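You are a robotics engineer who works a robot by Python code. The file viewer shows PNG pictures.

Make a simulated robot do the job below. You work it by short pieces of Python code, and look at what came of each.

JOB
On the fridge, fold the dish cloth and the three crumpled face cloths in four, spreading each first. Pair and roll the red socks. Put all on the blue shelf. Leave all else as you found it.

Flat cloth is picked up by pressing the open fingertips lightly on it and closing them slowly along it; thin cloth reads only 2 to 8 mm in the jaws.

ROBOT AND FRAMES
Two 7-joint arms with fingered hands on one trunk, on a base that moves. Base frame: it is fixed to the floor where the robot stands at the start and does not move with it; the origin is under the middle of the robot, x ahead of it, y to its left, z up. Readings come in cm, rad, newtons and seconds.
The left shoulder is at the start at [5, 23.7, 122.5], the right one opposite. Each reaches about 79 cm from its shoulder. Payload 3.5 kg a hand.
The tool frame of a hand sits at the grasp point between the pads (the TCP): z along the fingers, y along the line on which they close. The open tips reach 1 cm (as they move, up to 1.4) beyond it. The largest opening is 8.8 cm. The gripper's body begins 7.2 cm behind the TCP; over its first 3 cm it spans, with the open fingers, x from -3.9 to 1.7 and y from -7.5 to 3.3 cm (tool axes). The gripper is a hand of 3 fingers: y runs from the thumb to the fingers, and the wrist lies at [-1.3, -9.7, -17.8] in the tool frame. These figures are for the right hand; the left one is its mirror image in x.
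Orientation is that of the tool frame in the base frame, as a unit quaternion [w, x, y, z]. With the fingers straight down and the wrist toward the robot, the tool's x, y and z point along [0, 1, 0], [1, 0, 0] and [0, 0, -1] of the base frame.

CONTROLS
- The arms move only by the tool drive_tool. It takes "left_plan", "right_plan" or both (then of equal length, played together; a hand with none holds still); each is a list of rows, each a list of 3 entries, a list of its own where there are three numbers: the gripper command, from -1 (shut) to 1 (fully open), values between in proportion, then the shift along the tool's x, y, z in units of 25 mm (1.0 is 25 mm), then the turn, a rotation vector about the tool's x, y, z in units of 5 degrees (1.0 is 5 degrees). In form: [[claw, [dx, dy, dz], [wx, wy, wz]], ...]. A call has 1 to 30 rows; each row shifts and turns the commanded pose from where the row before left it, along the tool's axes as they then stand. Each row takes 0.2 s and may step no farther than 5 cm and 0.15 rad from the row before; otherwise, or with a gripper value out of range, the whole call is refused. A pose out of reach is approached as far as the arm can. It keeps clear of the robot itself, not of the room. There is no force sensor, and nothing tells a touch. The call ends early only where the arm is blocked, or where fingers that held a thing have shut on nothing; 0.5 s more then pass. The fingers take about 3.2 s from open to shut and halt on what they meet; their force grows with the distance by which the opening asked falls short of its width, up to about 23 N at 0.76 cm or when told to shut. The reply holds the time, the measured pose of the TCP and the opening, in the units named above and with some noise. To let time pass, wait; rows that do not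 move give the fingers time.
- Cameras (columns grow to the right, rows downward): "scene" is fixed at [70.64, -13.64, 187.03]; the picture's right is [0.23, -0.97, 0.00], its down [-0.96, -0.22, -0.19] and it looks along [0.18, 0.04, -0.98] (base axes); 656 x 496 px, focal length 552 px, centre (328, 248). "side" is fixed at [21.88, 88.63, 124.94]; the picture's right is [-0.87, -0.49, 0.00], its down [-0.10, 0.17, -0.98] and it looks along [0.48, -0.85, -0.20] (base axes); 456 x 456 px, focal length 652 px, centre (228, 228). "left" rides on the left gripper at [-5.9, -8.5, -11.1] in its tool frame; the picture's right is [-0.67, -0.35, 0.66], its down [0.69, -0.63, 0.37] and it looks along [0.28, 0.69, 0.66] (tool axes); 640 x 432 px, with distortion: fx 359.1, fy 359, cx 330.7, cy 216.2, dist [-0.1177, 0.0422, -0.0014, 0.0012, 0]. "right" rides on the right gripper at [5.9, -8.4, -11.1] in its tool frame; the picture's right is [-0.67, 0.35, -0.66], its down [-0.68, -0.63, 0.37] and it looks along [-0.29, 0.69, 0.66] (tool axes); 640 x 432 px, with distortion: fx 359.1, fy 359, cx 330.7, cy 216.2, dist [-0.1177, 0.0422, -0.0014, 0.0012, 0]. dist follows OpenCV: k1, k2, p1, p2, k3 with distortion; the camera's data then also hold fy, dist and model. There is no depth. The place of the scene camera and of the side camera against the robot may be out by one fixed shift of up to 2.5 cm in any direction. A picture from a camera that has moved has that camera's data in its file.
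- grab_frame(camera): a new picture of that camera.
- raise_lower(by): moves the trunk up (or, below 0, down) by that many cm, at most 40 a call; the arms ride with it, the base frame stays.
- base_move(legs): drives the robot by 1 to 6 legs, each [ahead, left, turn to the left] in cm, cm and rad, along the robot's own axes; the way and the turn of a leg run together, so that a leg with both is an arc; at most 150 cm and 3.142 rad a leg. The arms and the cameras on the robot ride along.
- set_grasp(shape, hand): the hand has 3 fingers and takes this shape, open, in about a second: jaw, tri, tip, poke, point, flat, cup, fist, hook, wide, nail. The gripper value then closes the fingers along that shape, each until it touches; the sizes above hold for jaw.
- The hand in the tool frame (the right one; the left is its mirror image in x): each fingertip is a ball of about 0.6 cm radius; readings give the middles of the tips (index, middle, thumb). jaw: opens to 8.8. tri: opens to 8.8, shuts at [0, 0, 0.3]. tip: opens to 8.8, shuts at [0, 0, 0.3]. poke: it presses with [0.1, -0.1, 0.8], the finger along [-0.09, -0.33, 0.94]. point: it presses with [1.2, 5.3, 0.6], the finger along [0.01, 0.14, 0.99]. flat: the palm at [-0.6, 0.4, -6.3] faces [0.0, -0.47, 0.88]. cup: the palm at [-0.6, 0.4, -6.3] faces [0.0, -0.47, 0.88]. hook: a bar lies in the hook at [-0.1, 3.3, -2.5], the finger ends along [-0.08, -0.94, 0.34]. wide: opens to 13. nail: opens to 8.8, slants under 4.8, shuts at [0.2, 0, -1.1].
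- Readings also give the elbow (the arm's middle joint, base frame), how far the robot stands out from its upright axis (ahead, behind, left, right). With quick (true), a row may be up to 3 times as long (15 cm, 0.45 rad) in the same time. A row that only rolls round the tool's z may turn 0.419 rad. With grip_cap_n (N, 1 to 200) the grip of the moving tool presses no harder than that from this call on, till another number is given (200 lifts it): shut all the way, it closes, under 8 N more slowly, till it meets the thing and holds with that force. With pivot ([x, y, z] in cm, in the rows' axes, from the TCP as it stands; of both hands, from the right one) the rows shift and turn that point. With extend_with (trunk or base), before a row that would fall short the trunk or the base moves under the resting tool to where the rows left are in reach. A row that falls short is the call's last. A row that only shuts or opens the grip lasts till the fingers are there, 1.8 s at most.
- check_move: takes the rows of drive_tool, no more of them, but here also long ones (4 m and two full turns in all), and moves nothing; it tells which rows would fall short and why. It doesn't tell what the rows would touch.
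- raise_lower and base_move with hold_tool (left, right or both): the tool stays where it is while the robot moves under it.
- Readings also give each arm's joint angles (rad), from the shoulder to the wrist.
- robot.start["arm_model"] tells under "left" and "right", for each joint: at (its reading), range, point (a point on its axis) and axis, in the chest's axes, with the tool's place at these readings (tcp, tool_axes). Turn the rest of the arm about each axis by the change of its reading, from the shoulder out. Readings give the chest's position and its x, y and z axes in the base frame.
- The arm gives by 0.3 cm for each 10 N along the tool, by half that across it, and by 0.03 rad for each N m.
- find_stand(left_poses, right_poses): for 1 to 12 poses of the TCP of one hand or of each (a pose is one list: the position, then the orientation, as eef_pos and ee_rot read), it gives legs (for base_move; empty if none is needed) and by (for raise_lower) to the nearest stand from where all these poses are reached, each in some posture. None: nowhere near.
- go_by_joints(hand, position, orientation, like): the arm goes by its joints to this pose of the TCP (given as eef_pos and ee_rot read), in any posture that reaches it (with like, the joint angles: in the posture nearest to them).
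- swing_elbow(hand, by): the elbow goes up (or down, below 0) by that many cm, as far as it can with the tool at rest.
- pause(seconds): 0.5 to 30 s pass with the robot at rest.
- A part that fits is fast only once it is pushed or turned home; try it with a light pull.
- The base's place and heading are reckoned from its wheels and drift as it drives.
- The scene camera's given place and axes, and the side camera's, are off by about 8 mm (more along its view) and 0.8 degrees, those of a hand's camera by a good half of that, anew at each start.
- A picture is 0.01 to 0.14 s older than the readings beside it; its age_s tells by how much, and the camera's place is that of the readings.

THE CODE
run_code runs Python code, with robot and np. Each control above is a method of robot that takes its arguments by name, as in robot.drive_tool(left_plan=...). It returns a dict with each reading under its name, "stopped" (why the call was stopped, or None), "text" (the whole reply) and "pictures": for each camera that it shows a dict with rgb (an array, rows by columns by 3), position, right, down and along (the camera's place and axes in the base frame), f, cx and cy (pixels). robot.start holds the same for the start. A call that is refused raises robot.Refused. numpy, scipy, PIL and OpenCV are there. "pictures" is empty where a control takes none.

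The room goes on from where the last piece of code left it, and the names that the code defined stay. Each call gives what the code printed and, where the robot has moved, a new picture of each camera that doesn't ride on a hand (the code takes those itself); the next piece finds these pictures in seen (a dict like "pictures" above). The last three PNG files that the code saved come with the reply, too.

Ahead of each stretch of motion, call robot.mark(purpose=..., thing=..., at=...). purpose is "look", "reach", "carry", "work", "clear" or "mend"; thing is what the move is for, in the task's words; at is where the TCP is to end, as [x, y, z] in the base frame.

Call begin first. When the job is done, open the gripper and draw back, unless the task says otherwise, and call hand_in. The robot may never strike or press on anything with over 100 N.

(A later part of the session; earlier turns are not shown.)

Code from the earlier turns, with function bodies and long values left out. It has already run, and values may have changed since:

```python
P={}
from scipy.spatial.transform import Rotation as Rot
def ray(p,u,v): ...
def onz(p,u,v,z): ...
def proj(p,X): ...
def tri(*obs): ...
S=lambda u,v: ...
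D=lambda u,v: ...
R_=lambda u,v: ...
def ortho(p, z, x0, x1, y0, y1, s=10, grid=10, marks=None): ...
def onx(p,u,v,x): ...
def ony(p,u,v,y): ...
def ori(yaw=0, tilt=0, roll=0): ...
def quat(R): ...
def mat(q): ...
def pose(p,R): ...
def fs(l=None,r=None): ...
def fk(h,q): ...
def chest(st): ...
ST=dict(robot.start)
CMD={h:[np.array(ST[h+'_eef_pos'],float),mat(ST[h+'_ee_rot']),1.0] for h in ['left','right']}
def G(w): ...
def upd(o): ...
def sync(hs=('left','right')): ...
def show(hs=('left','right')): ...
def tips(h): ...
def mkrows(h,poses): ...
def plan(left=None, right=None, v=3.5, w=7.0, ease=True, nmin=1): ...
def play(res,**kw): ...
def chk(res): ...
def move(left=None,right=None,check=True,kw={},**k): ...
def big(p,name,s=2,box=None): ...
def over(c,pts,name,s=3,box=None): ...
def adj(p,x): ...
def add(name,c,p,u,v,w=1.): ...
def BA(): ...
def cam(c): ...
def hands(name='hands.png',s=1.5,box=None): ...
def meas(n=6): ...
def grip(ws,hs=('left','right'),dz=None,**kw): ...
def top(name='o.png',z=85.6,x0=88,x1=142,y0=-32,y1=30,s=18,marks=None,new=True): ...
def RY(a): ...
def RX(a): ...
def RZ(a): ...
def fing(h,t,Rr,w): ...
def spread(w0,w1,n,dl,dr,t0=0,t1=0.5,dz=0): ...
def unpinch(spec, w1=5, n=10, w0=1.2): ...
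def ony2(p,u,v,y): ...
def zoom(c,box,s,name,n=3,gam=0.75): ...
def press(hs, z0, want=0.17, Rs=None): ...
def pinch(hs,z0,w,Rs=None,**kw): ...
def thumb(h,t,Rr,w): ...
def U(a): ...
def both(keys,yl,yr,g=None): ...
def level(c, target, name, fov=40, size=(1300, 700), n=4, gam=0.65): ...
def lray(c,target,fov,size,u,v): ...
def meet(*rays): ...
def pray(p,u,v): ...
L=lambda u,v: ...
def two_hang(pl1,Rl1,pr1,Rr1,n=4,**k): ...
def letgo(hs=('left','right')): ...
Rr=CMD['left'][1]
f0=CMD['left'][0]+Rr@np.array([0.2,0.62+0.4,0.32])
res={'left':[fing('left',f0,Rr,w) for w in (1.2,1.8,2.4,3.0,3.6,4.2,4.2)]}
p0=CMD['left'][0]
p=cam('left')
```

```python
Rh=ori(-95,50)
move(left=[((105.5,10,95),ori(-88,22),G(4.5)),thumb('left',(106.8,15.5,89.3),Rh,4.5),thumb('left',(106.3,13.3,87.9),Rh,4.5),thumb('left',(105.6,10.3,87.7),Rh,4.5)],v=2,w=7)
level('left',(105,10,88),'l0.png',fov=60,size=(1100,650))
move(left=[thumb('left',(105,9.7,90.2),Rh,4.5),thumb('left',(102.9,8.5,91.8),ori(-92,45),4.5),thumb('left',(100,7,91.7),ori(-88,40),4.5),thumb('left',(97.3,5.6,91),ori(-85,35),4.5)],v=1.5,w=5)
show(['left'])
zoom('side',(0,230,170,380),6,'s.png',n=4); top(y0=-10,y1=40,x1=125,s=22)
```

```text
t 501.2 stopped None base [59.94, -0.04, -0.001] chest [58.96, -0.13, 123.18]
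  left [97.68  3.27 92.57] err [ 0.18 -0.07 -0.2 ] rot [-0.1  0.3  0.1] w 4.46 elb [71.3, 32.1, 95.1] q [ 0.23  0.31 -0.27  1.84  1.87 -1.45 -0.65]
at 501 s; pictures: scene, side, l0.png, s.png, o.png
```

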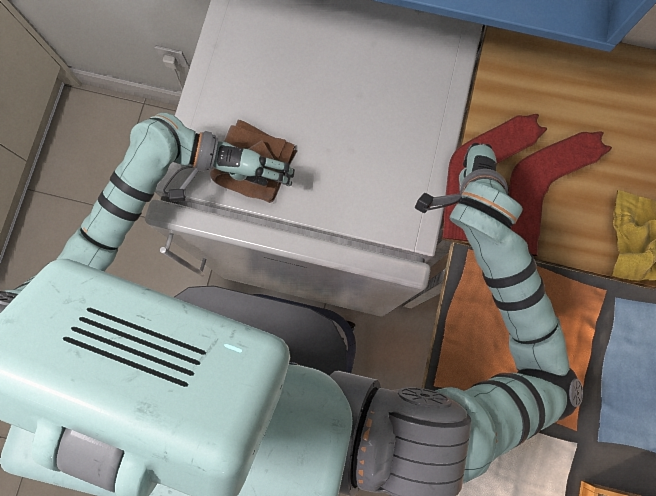

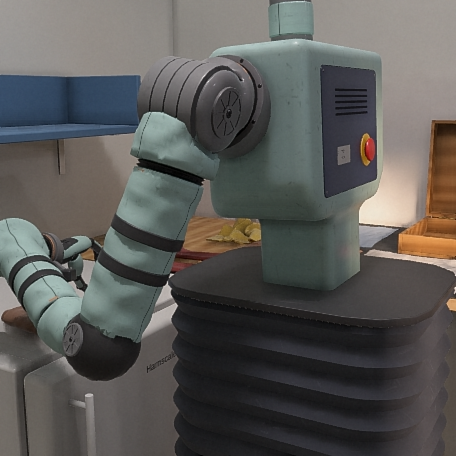

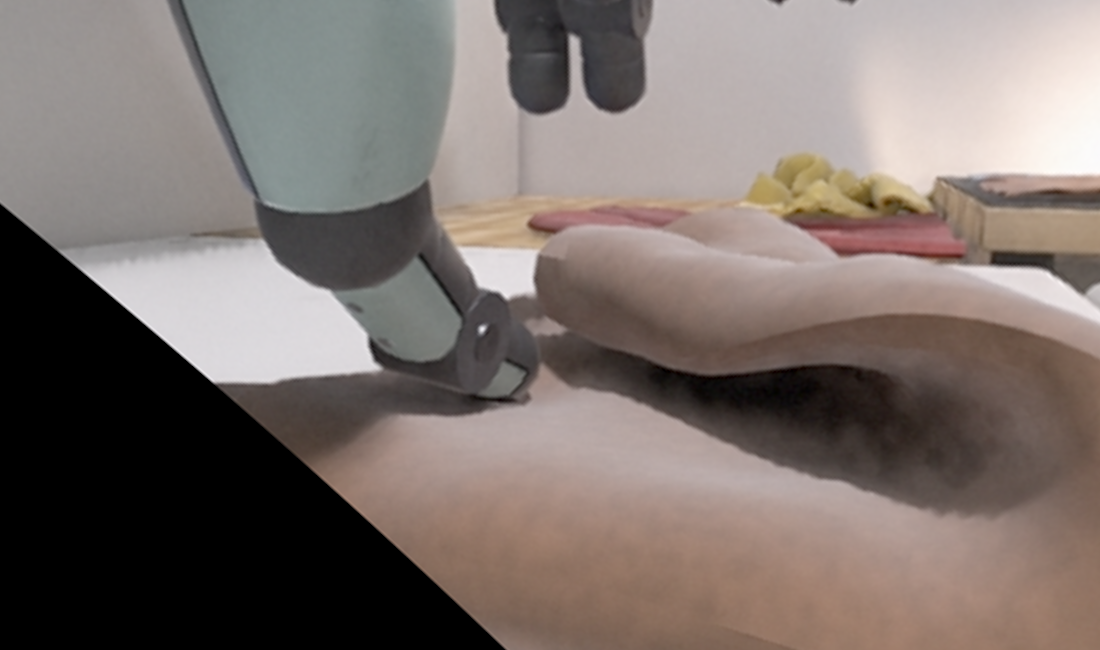

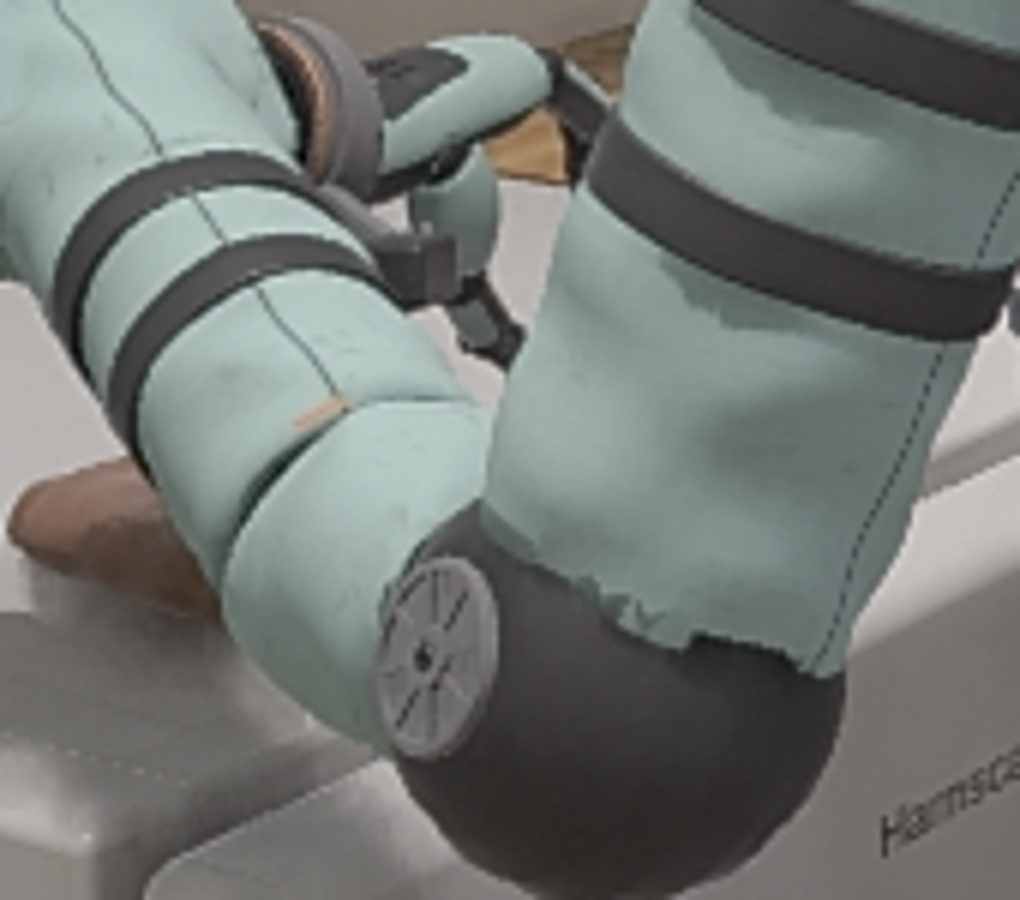

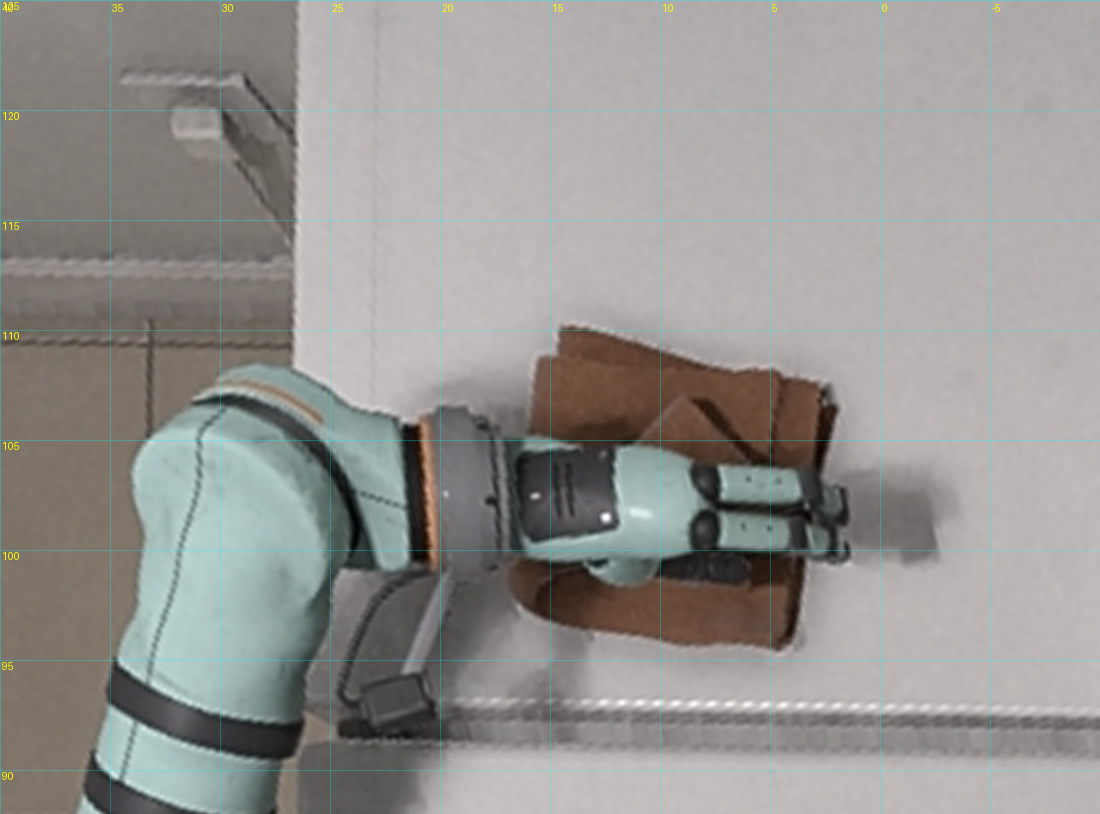

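```python
move(left=[((101,8,97),ori(-70,15)),((104,14,97),ori(-60,0))],v=2.5,w=7)
show(['left'])
zoom('side',(0,260,130,360),9,'s.png',n=4); top(y0=-10,y1=40,x1=125,s=22)
p=cam('left'); big(p,'l.png',2)
```

```text
t 503.2 stopped None base [59.94, -0.04, -0.001] chest [58.99, -0.1, 123.25]
  left [104.16  14.    96.83] err [ 0.16 -0.   -0.17] rot [0.3 0.2 0.4] w 4.46 elb [79.9, 39.6, 103.1] q [ 0.55  0.65 -0.36  1.97  1.58 -1.72  0.29]
at 503 s; pictures: scene, side, s.png, o.png, l.png
```

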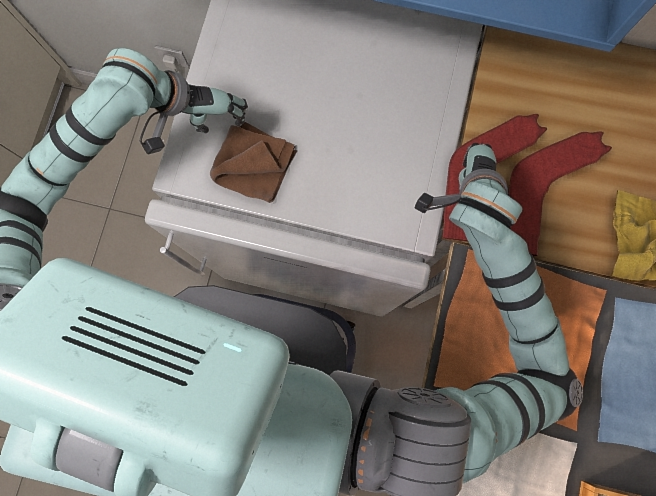

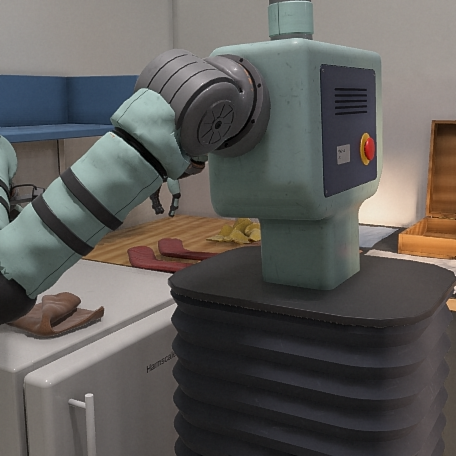

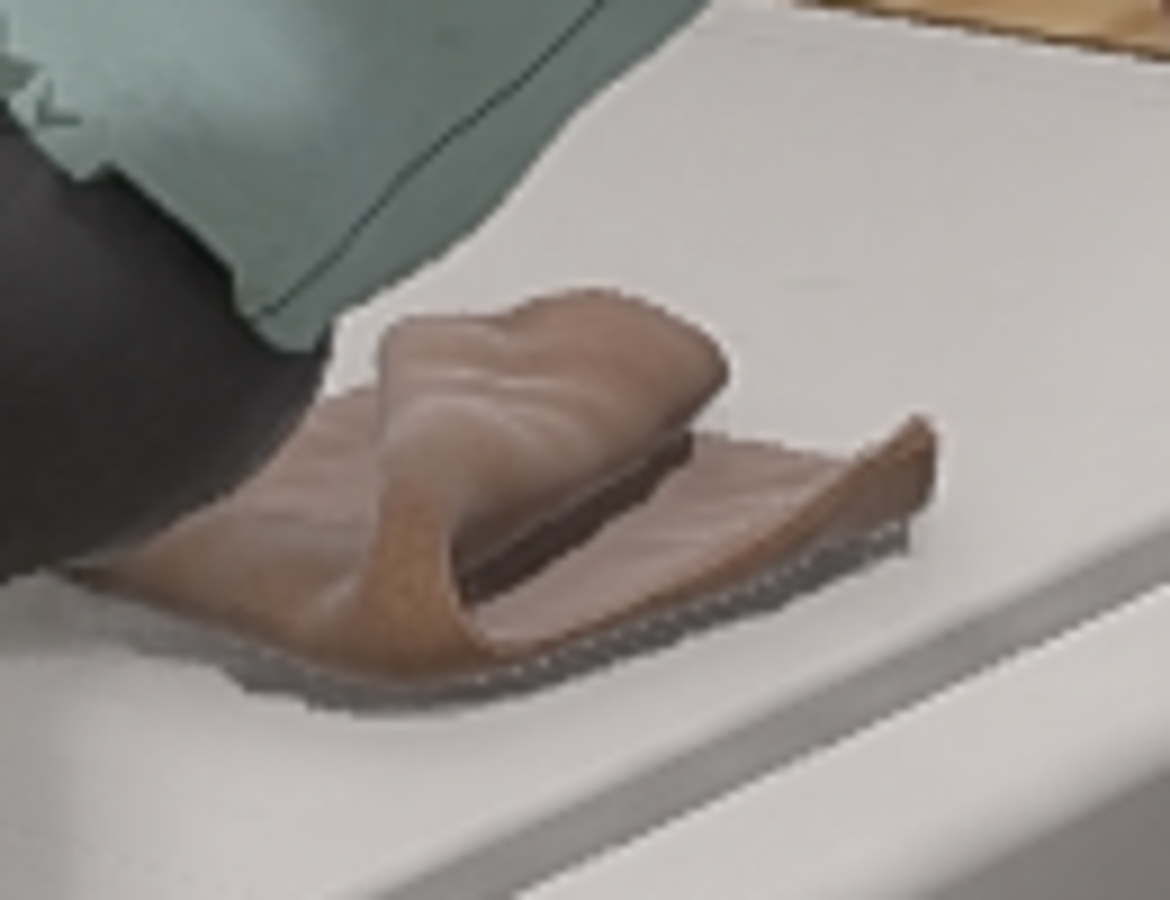

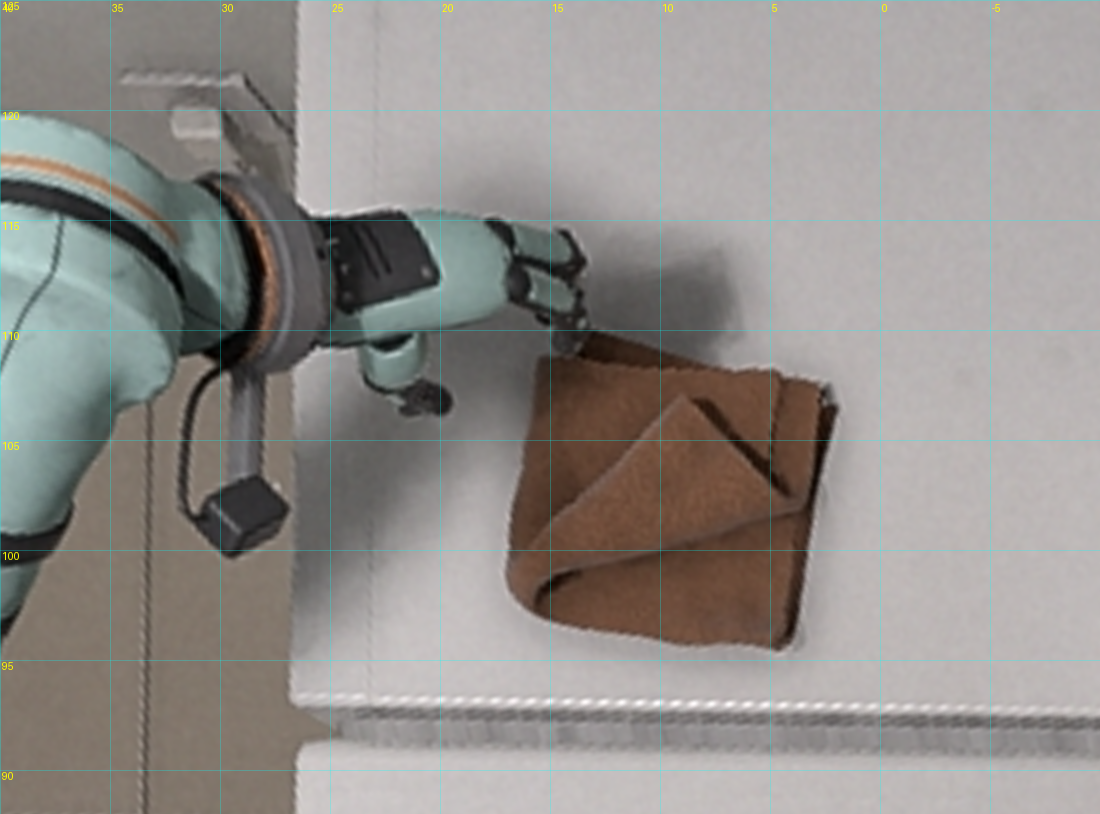

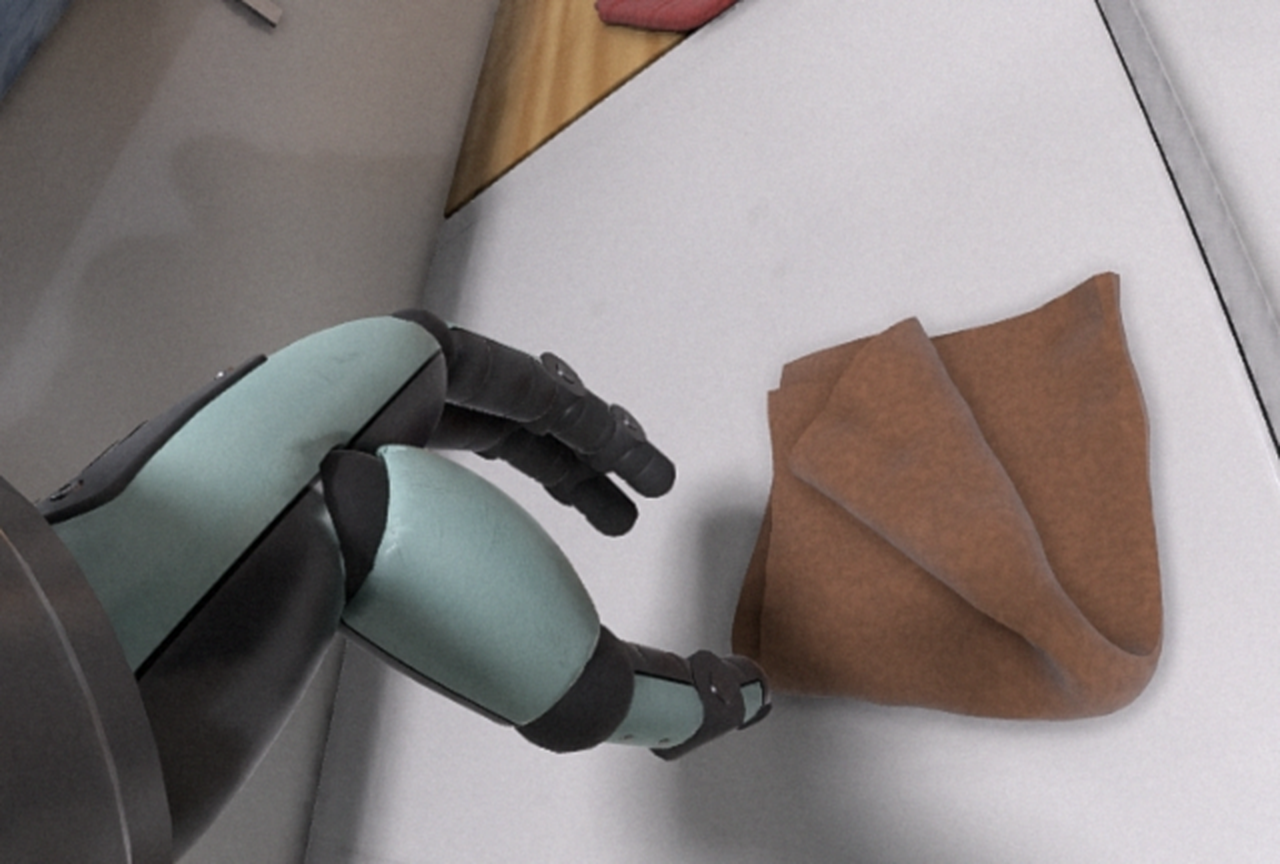

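```python
show(['left','right'])
top('t.png',87,88,125,-15,30,20)
hands('h.png',1.3)
zoom('side',(0,0,456,456),2,'s.png')
```

```text
t 503.2 stopped None base [59.94, -0.04, -0.001] chest [58.99, -0.1, 123.25]
  left [104.16  14.    96.83] err [ 0.16 -0.   -0.17] rot [0.3 0.2 0.4] w 4.46 elb [79.9, 39.6, 103.1] q [ 0.55  0.65 -0.36  1.97  1.58 -1.72  0.29]
  right [103.95 -28.2   98.84] err [-0.05 -0.2  -0.16] rot [ 0.1  0.1 -0.3] w 2.14 elb [72.6, -44.7, 103.1] q [ 0.3   0.8  -0.18  2.25  1.08 -1.9   1.34]
at 503 s; pictures: t.png, h.png, s.png
```

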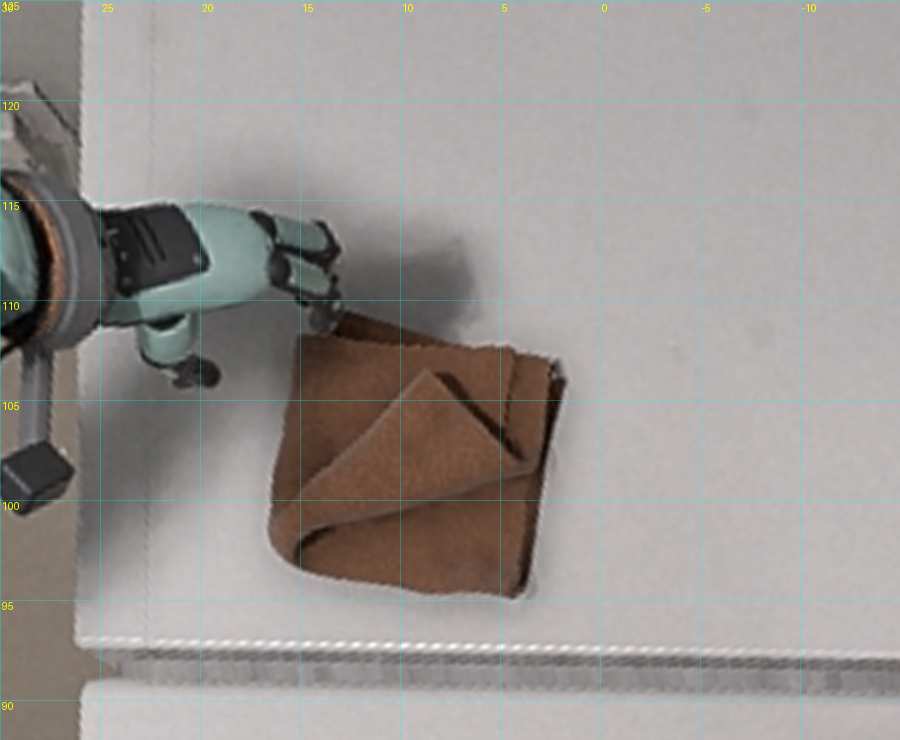

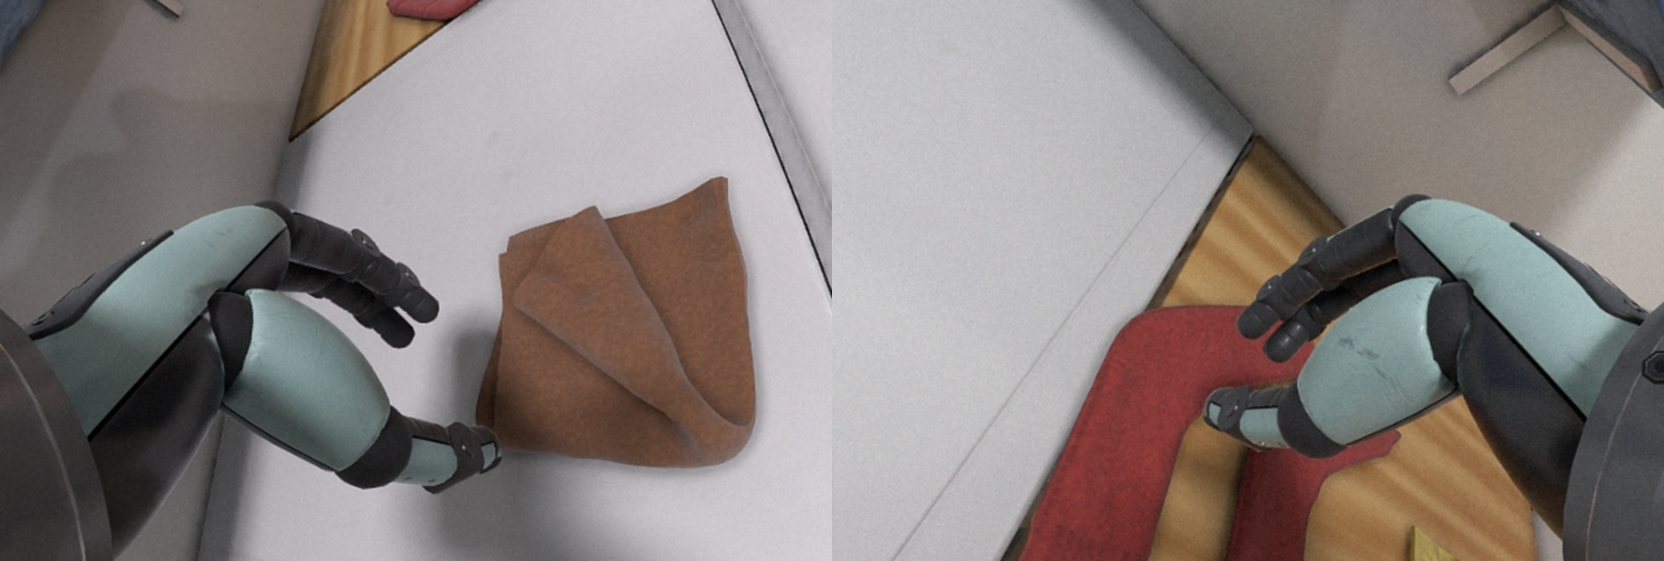

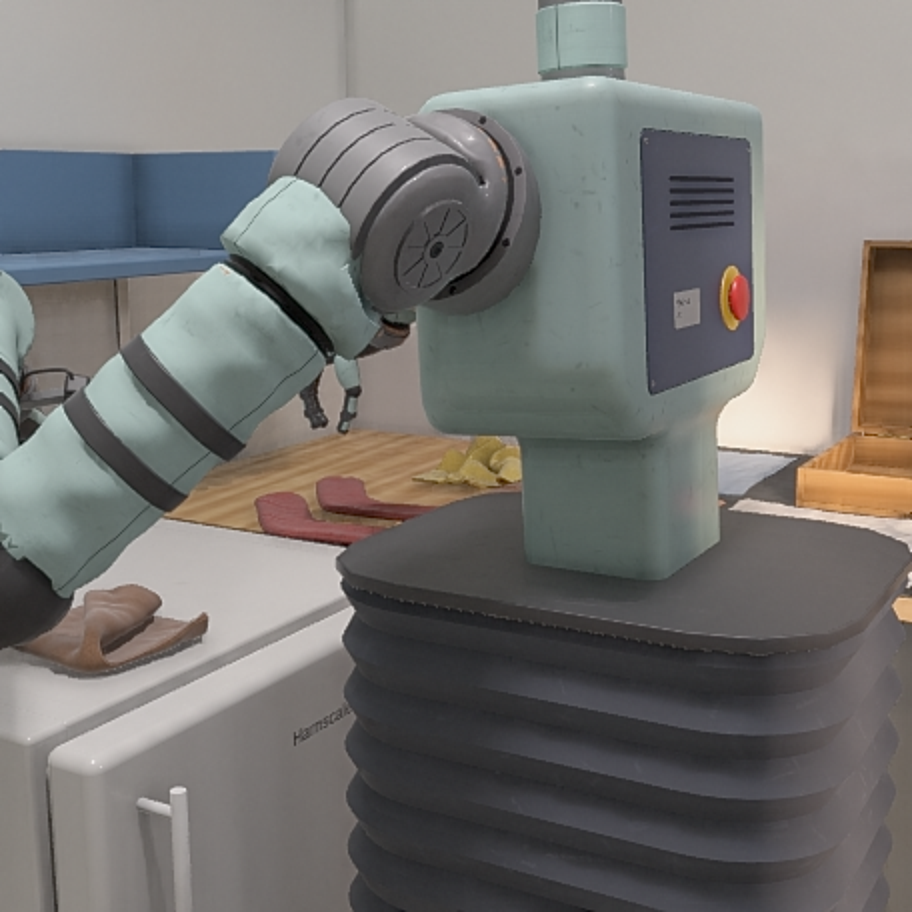

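```python
zoom('side',(0,270,130,350),9,'s.png',n=6)
level('left',(103,9,87),'l.png',fov=60,size=(1300,900))
print(P['left']['position'])
```

```text
[ 94.63  18.11 108.19]
at 503 s; pictures: s.png, l.png
```

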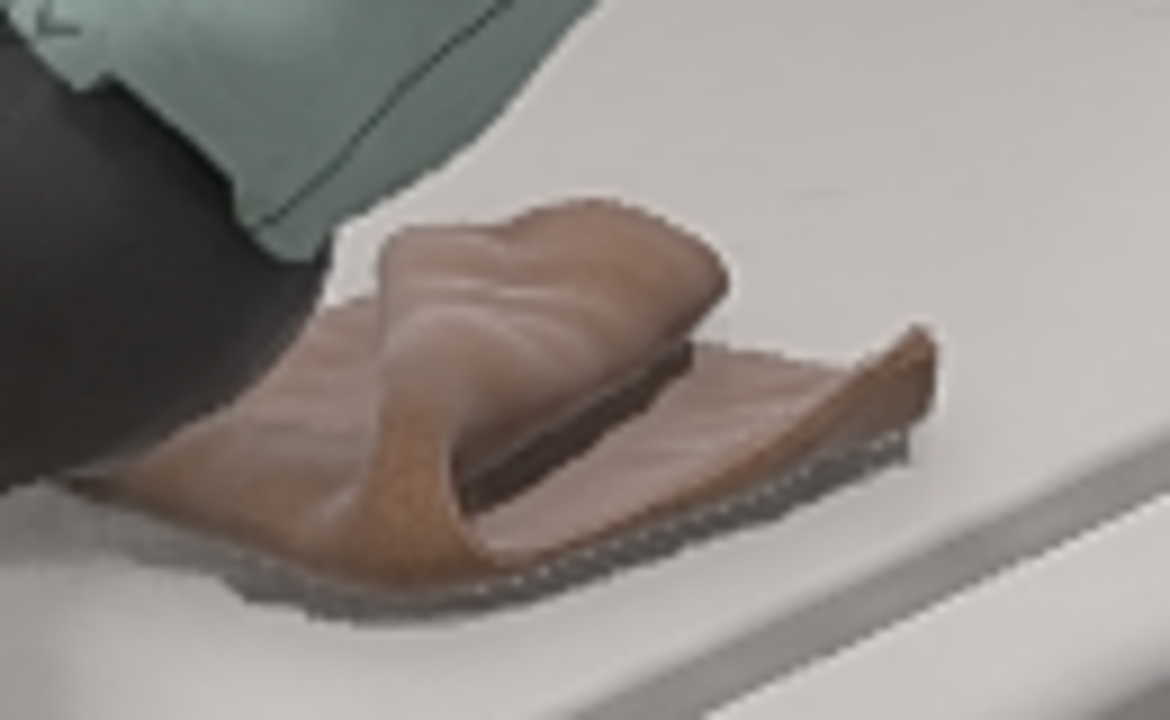

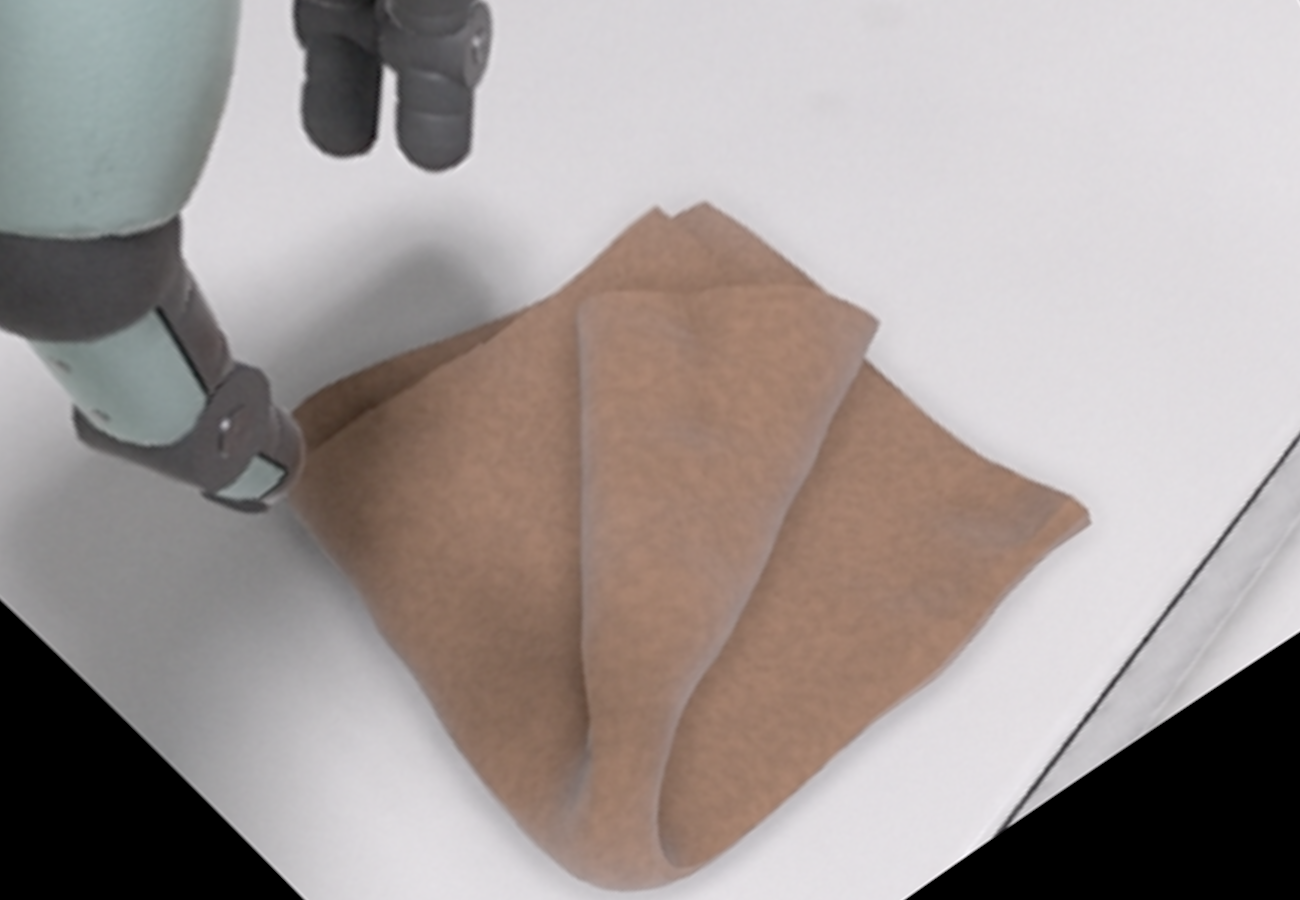

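```python
cam('scene'); cl=P['left']['position']
def sray(x,y,z):
    c=P['scene']['position']; d=np.array([x,y,z])-c; return c,d/np.linalg.norm(d)
print('K',meet(lray(cl,(103,9,87),60,(1300,900),580,298),sray(106.45,8.6,87),pray(P['side'],385/9,270+238/9)))
print('F',meet(lray(cl,(103,9,87),60,(1300,900),878,321),sray(101.6,3.5,87),pray(P['side'],728/9,270+275/9)))
print('nr',meet(lray(cl,(103,9,87),60,(1300,900),1088,515),sray(95.1,4.1,87),pray(P['side'],925/9,270+328/9)))
print('fr',meet(lray(cl,(103,9,87),60,(1300,900),657,207),sray(107.7,4.4,87)))
print('fr2',meet(lray(cl,(103,9,87),60,(1300,900),705,203),sray(107.1,2.6,87)))
ax=np.array([0.27,-0.96,0])
def Rf(a,yaw): return Rot.from_rotvec(ax*np.radians(a)).as_matrix()@ori(yaw,0)
res=plan([((103.8,8.4,92),Rf(-8,-86),G(7)),((103.6,8.3,88.2),Rf(-8,-86)),((102.5,7.7,91.5),Rf(5,-82)),((100,6.8,92),Rf(20,-78)),((97.2,5.6,88.8),Rf(35,-72))])
print(chk(res))
```

```text
K (array([105.7 ,   8.17,  89.25]), [0.06, 0.09, 0.05])
F (array([101.26,   3.37,  87.83]), [0.09, 0.08, 0.02])
nr (array([95.13,  4.24, 87.79]), [0.18, 0.34, 0.32])
fr (array([107.29,   4.23,  87.76]), [0.12, 0.12])
fr2 (array([107.09,   2.61,  86.74]), [0.1, 0.1])
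True
at 503 s; pictures: scene, side
```

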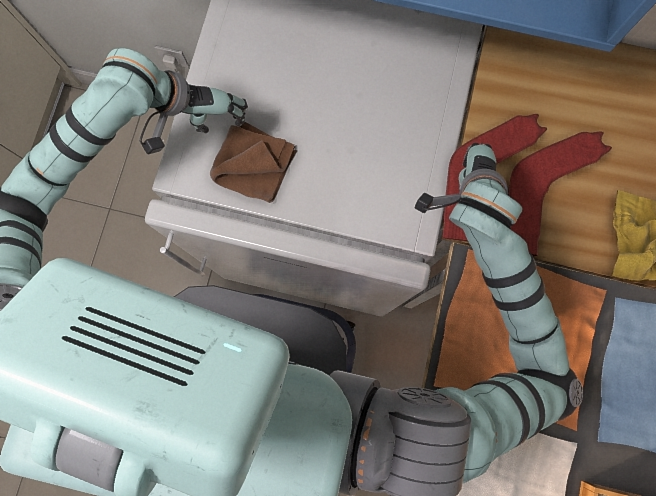

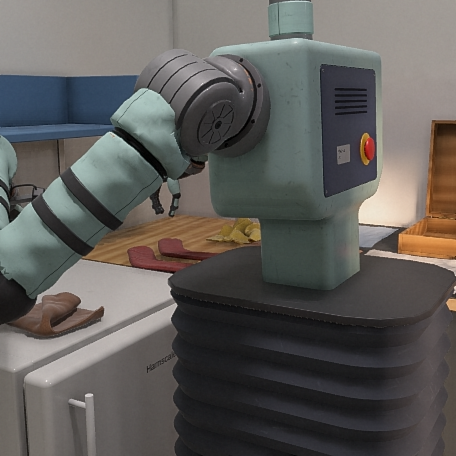

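```python
robot.mark(purpose='mend',thing='brown face cloth, curled-back corner',at=[103.5,8.3,88.5])
move(left=[((103.7,8.6,92.5),Rf(-6,-86),G(7)),((103.5,8.3,88.5),Rf(-6,-86))],v=2.5)
show(['left']); print(tips('left'))
level('left',(103.5,8.3,88),'l.png',fov=60,size=(1300,900))
zoom('side',(0,260,130,350),9,'s.png',n=4)
```

```text
t 505.5 stopped None base [59.94, -0.04, -0.001] chest [58.99, -0.12, 123.27]
  left [103.72   8.29  88.3 ] err [ 0.22 -0.01 -0.2 ] rot [-0.1  0.4  0.5] w 7.0 elb [81.7, 33.3, 100.81] q [ 0.6   0.43 -0.46  1.56  1.74 -1.75 -0.27]
[[103.44   4.14  88.14]
 [104.93   4.37  88.01]
 [103.4   12.45  87.98]]
at 506 s; pictures: scene, side, l.png, s.png
```

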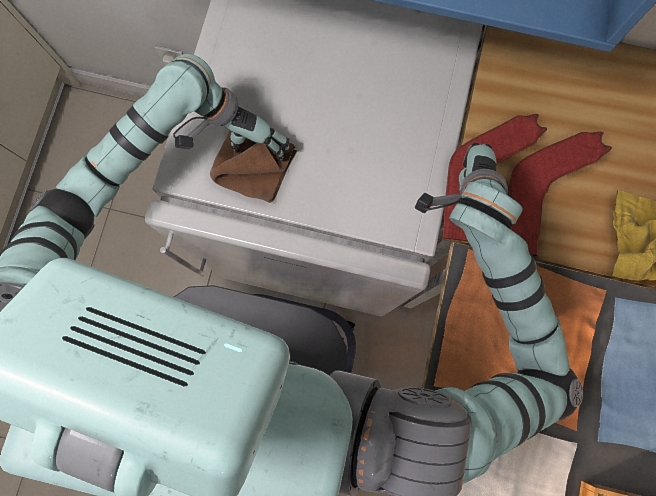

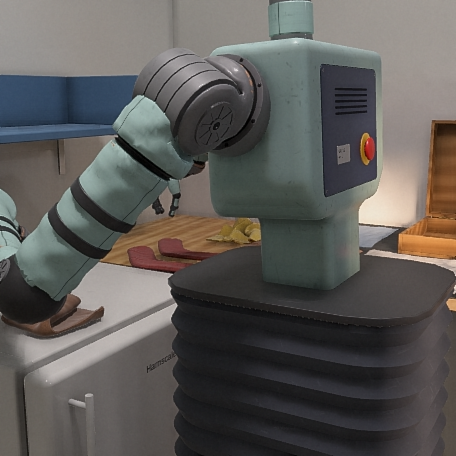

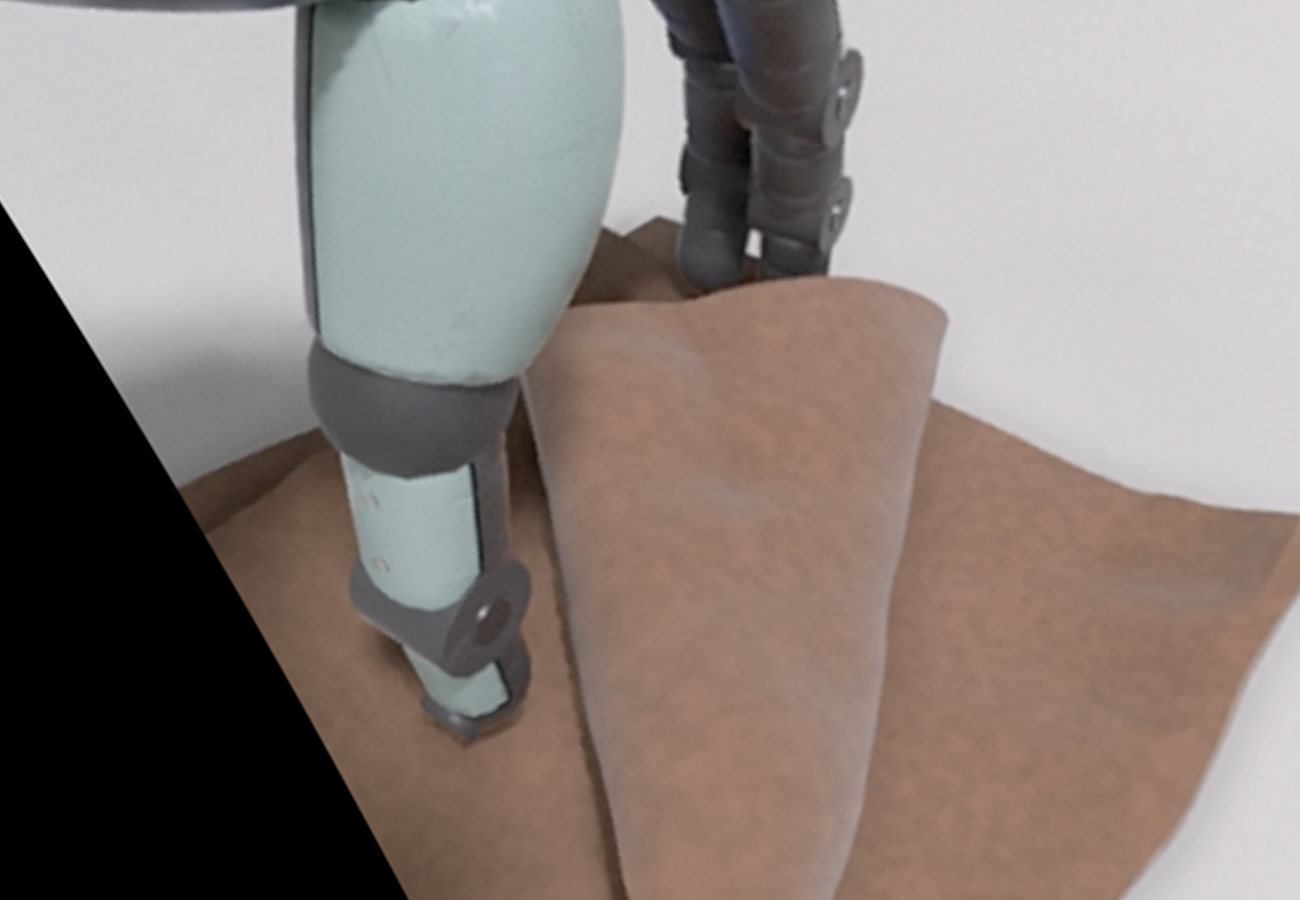

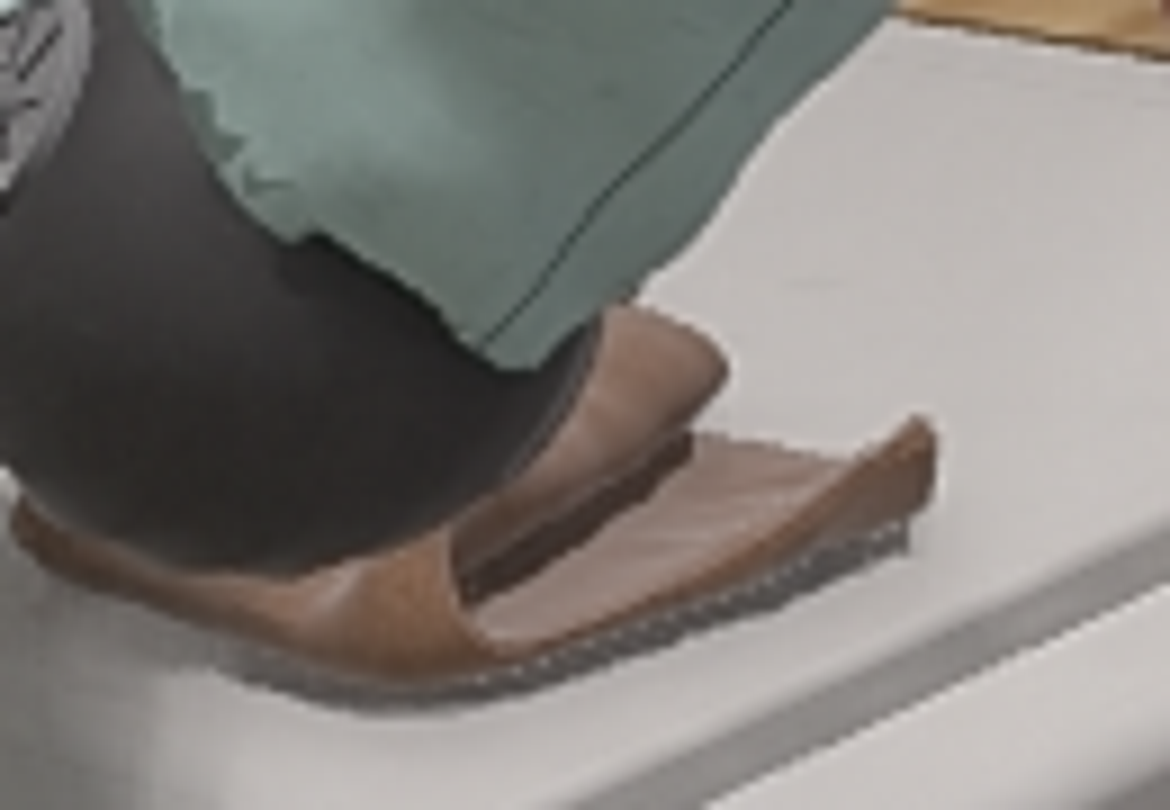

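```python
p,Rr,g=CMD['left']
ws=[6.5,6,5.5,5,4.4,3.8,3.2,2.6,2.0,1.4,0,0]
res={'left':[(p+np.array([-0.3,0,0.45])*min(1,(i+1)/5),Rr,G(w)) for i,w in enumerate(ws)]}
play(res); show(['left']); print(ST['left_fingertips'])
level('left',(103.5,8.3,88),'l.png',fov=60,size=(1300,900))
top('t.png',87,88,120,-10,30,20)
```

```text
t 509.6 stopped None base [59.94, -0.04, -0.001] chest [58.99, -0.12, 123.27]
  left [103.41   8.31  88.77] err [ 0.21  0.01 -0.18] rot [-0.1  0.4  0.5] w 0.84 elb [81.6, 33.6, 100.9] q [ 0.59  0.44 -0.46  1.59  1.75 -1.75 -0.25]
[[-0.66, 0.88, 0.28], [0.95, 0.79, 0.19], [-0.1, -0.49, 0.01]]
at 510 s; pictures: scene, side, l.png, t.png
```

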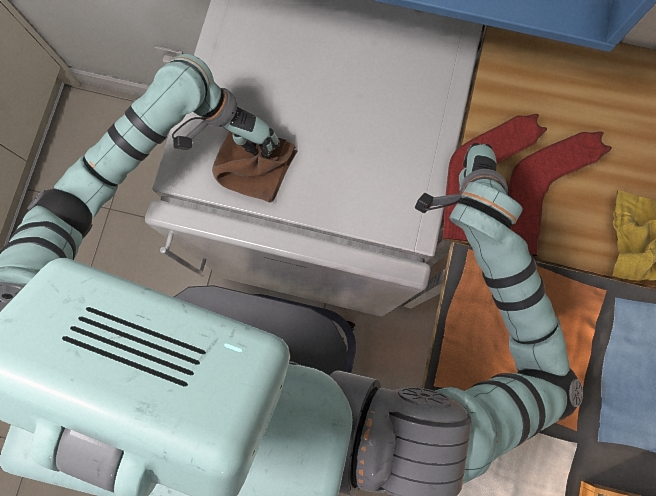

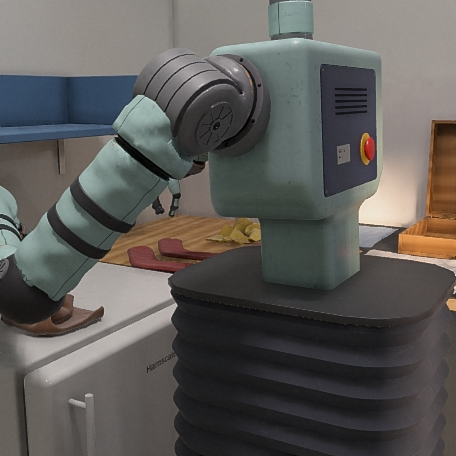

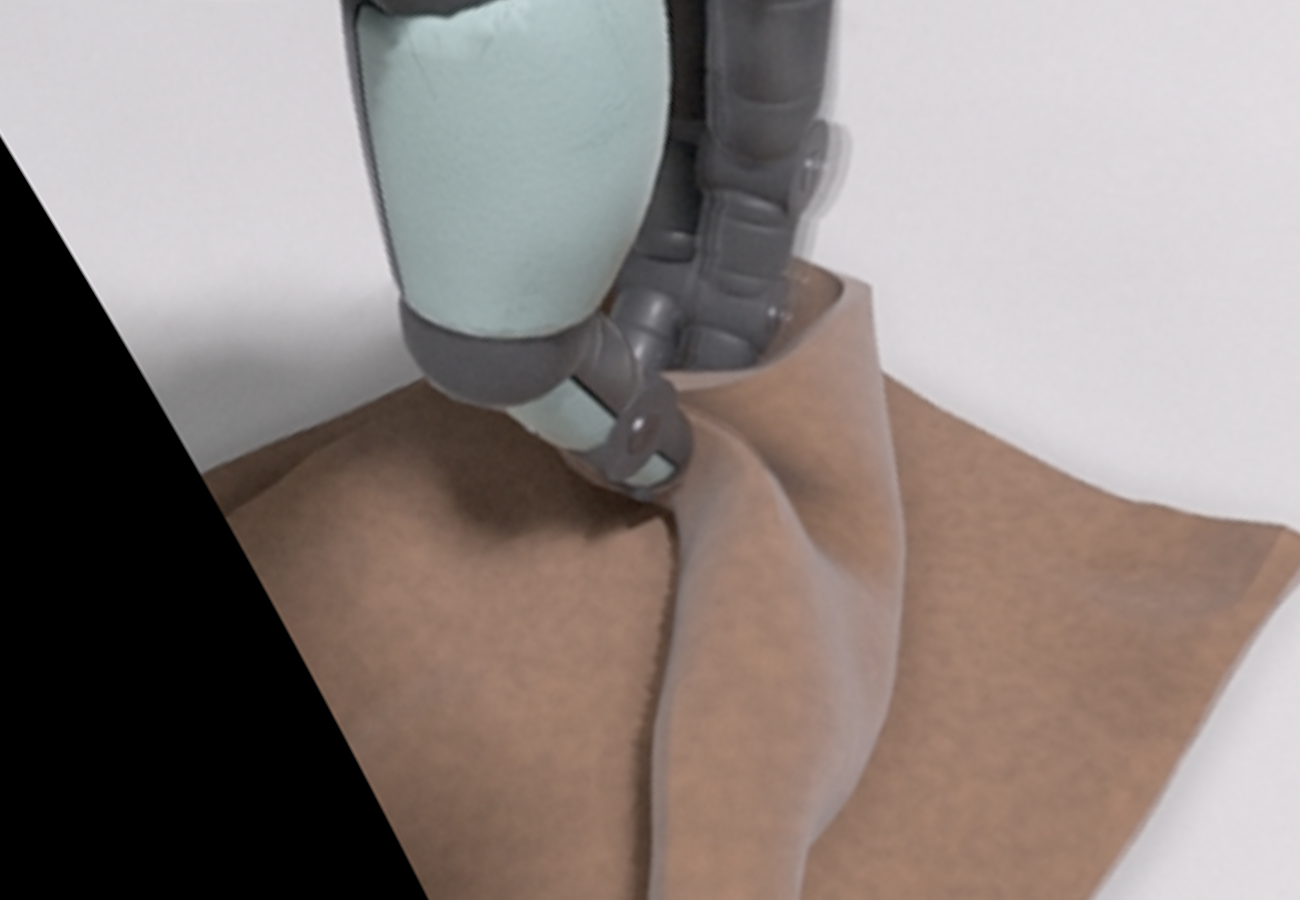

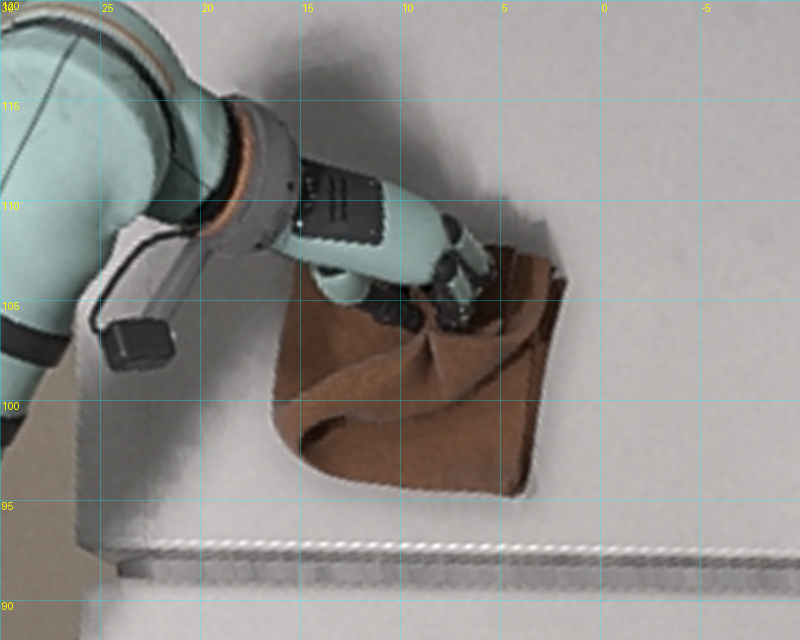

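```python
robot.mark(purpose='mend',thing='brown face cloth, curled-back corner',at=[96.8,5.2,89.5])
move(left=[((102.3,7.6,91.6),Rf(5,-82)),((99.8,6.5,92.2),Rf(20,-76)),((97.2,5.3,90.2),Rf(33,-70))],v=1.6,w=5)
show(['left']); print(ST['left_fingertips'])
level('left',(99,7,88),'l.png',fov=75,size=(1300,900))
top('t.png',87,88,120,-10,30,20)
zoom('side',(0,260,130,350),9,'s.png',n=4)
```

```text
t 512.2 stopped None base [59.94, -0.04, -0.001] chest [58.91, -0.14, 123.2]
  left [97.44  5.18 90.03] err [ 0.24 -0.12 -0.17] rot [-0.   0.1 -0.1] w 0.4 elb [69.1, 33.0, 94.8] q [ 0.18  0.38 -0.68  2.23  0.57 -1.43 -0.09]
[[-0.79, 0.73, 0.27], [0.8, 0.8, 0.35], [-0.26, -0.55, 0.1]]
at 512 s; pictures: scene, side, l.png, t.png, s.png
```

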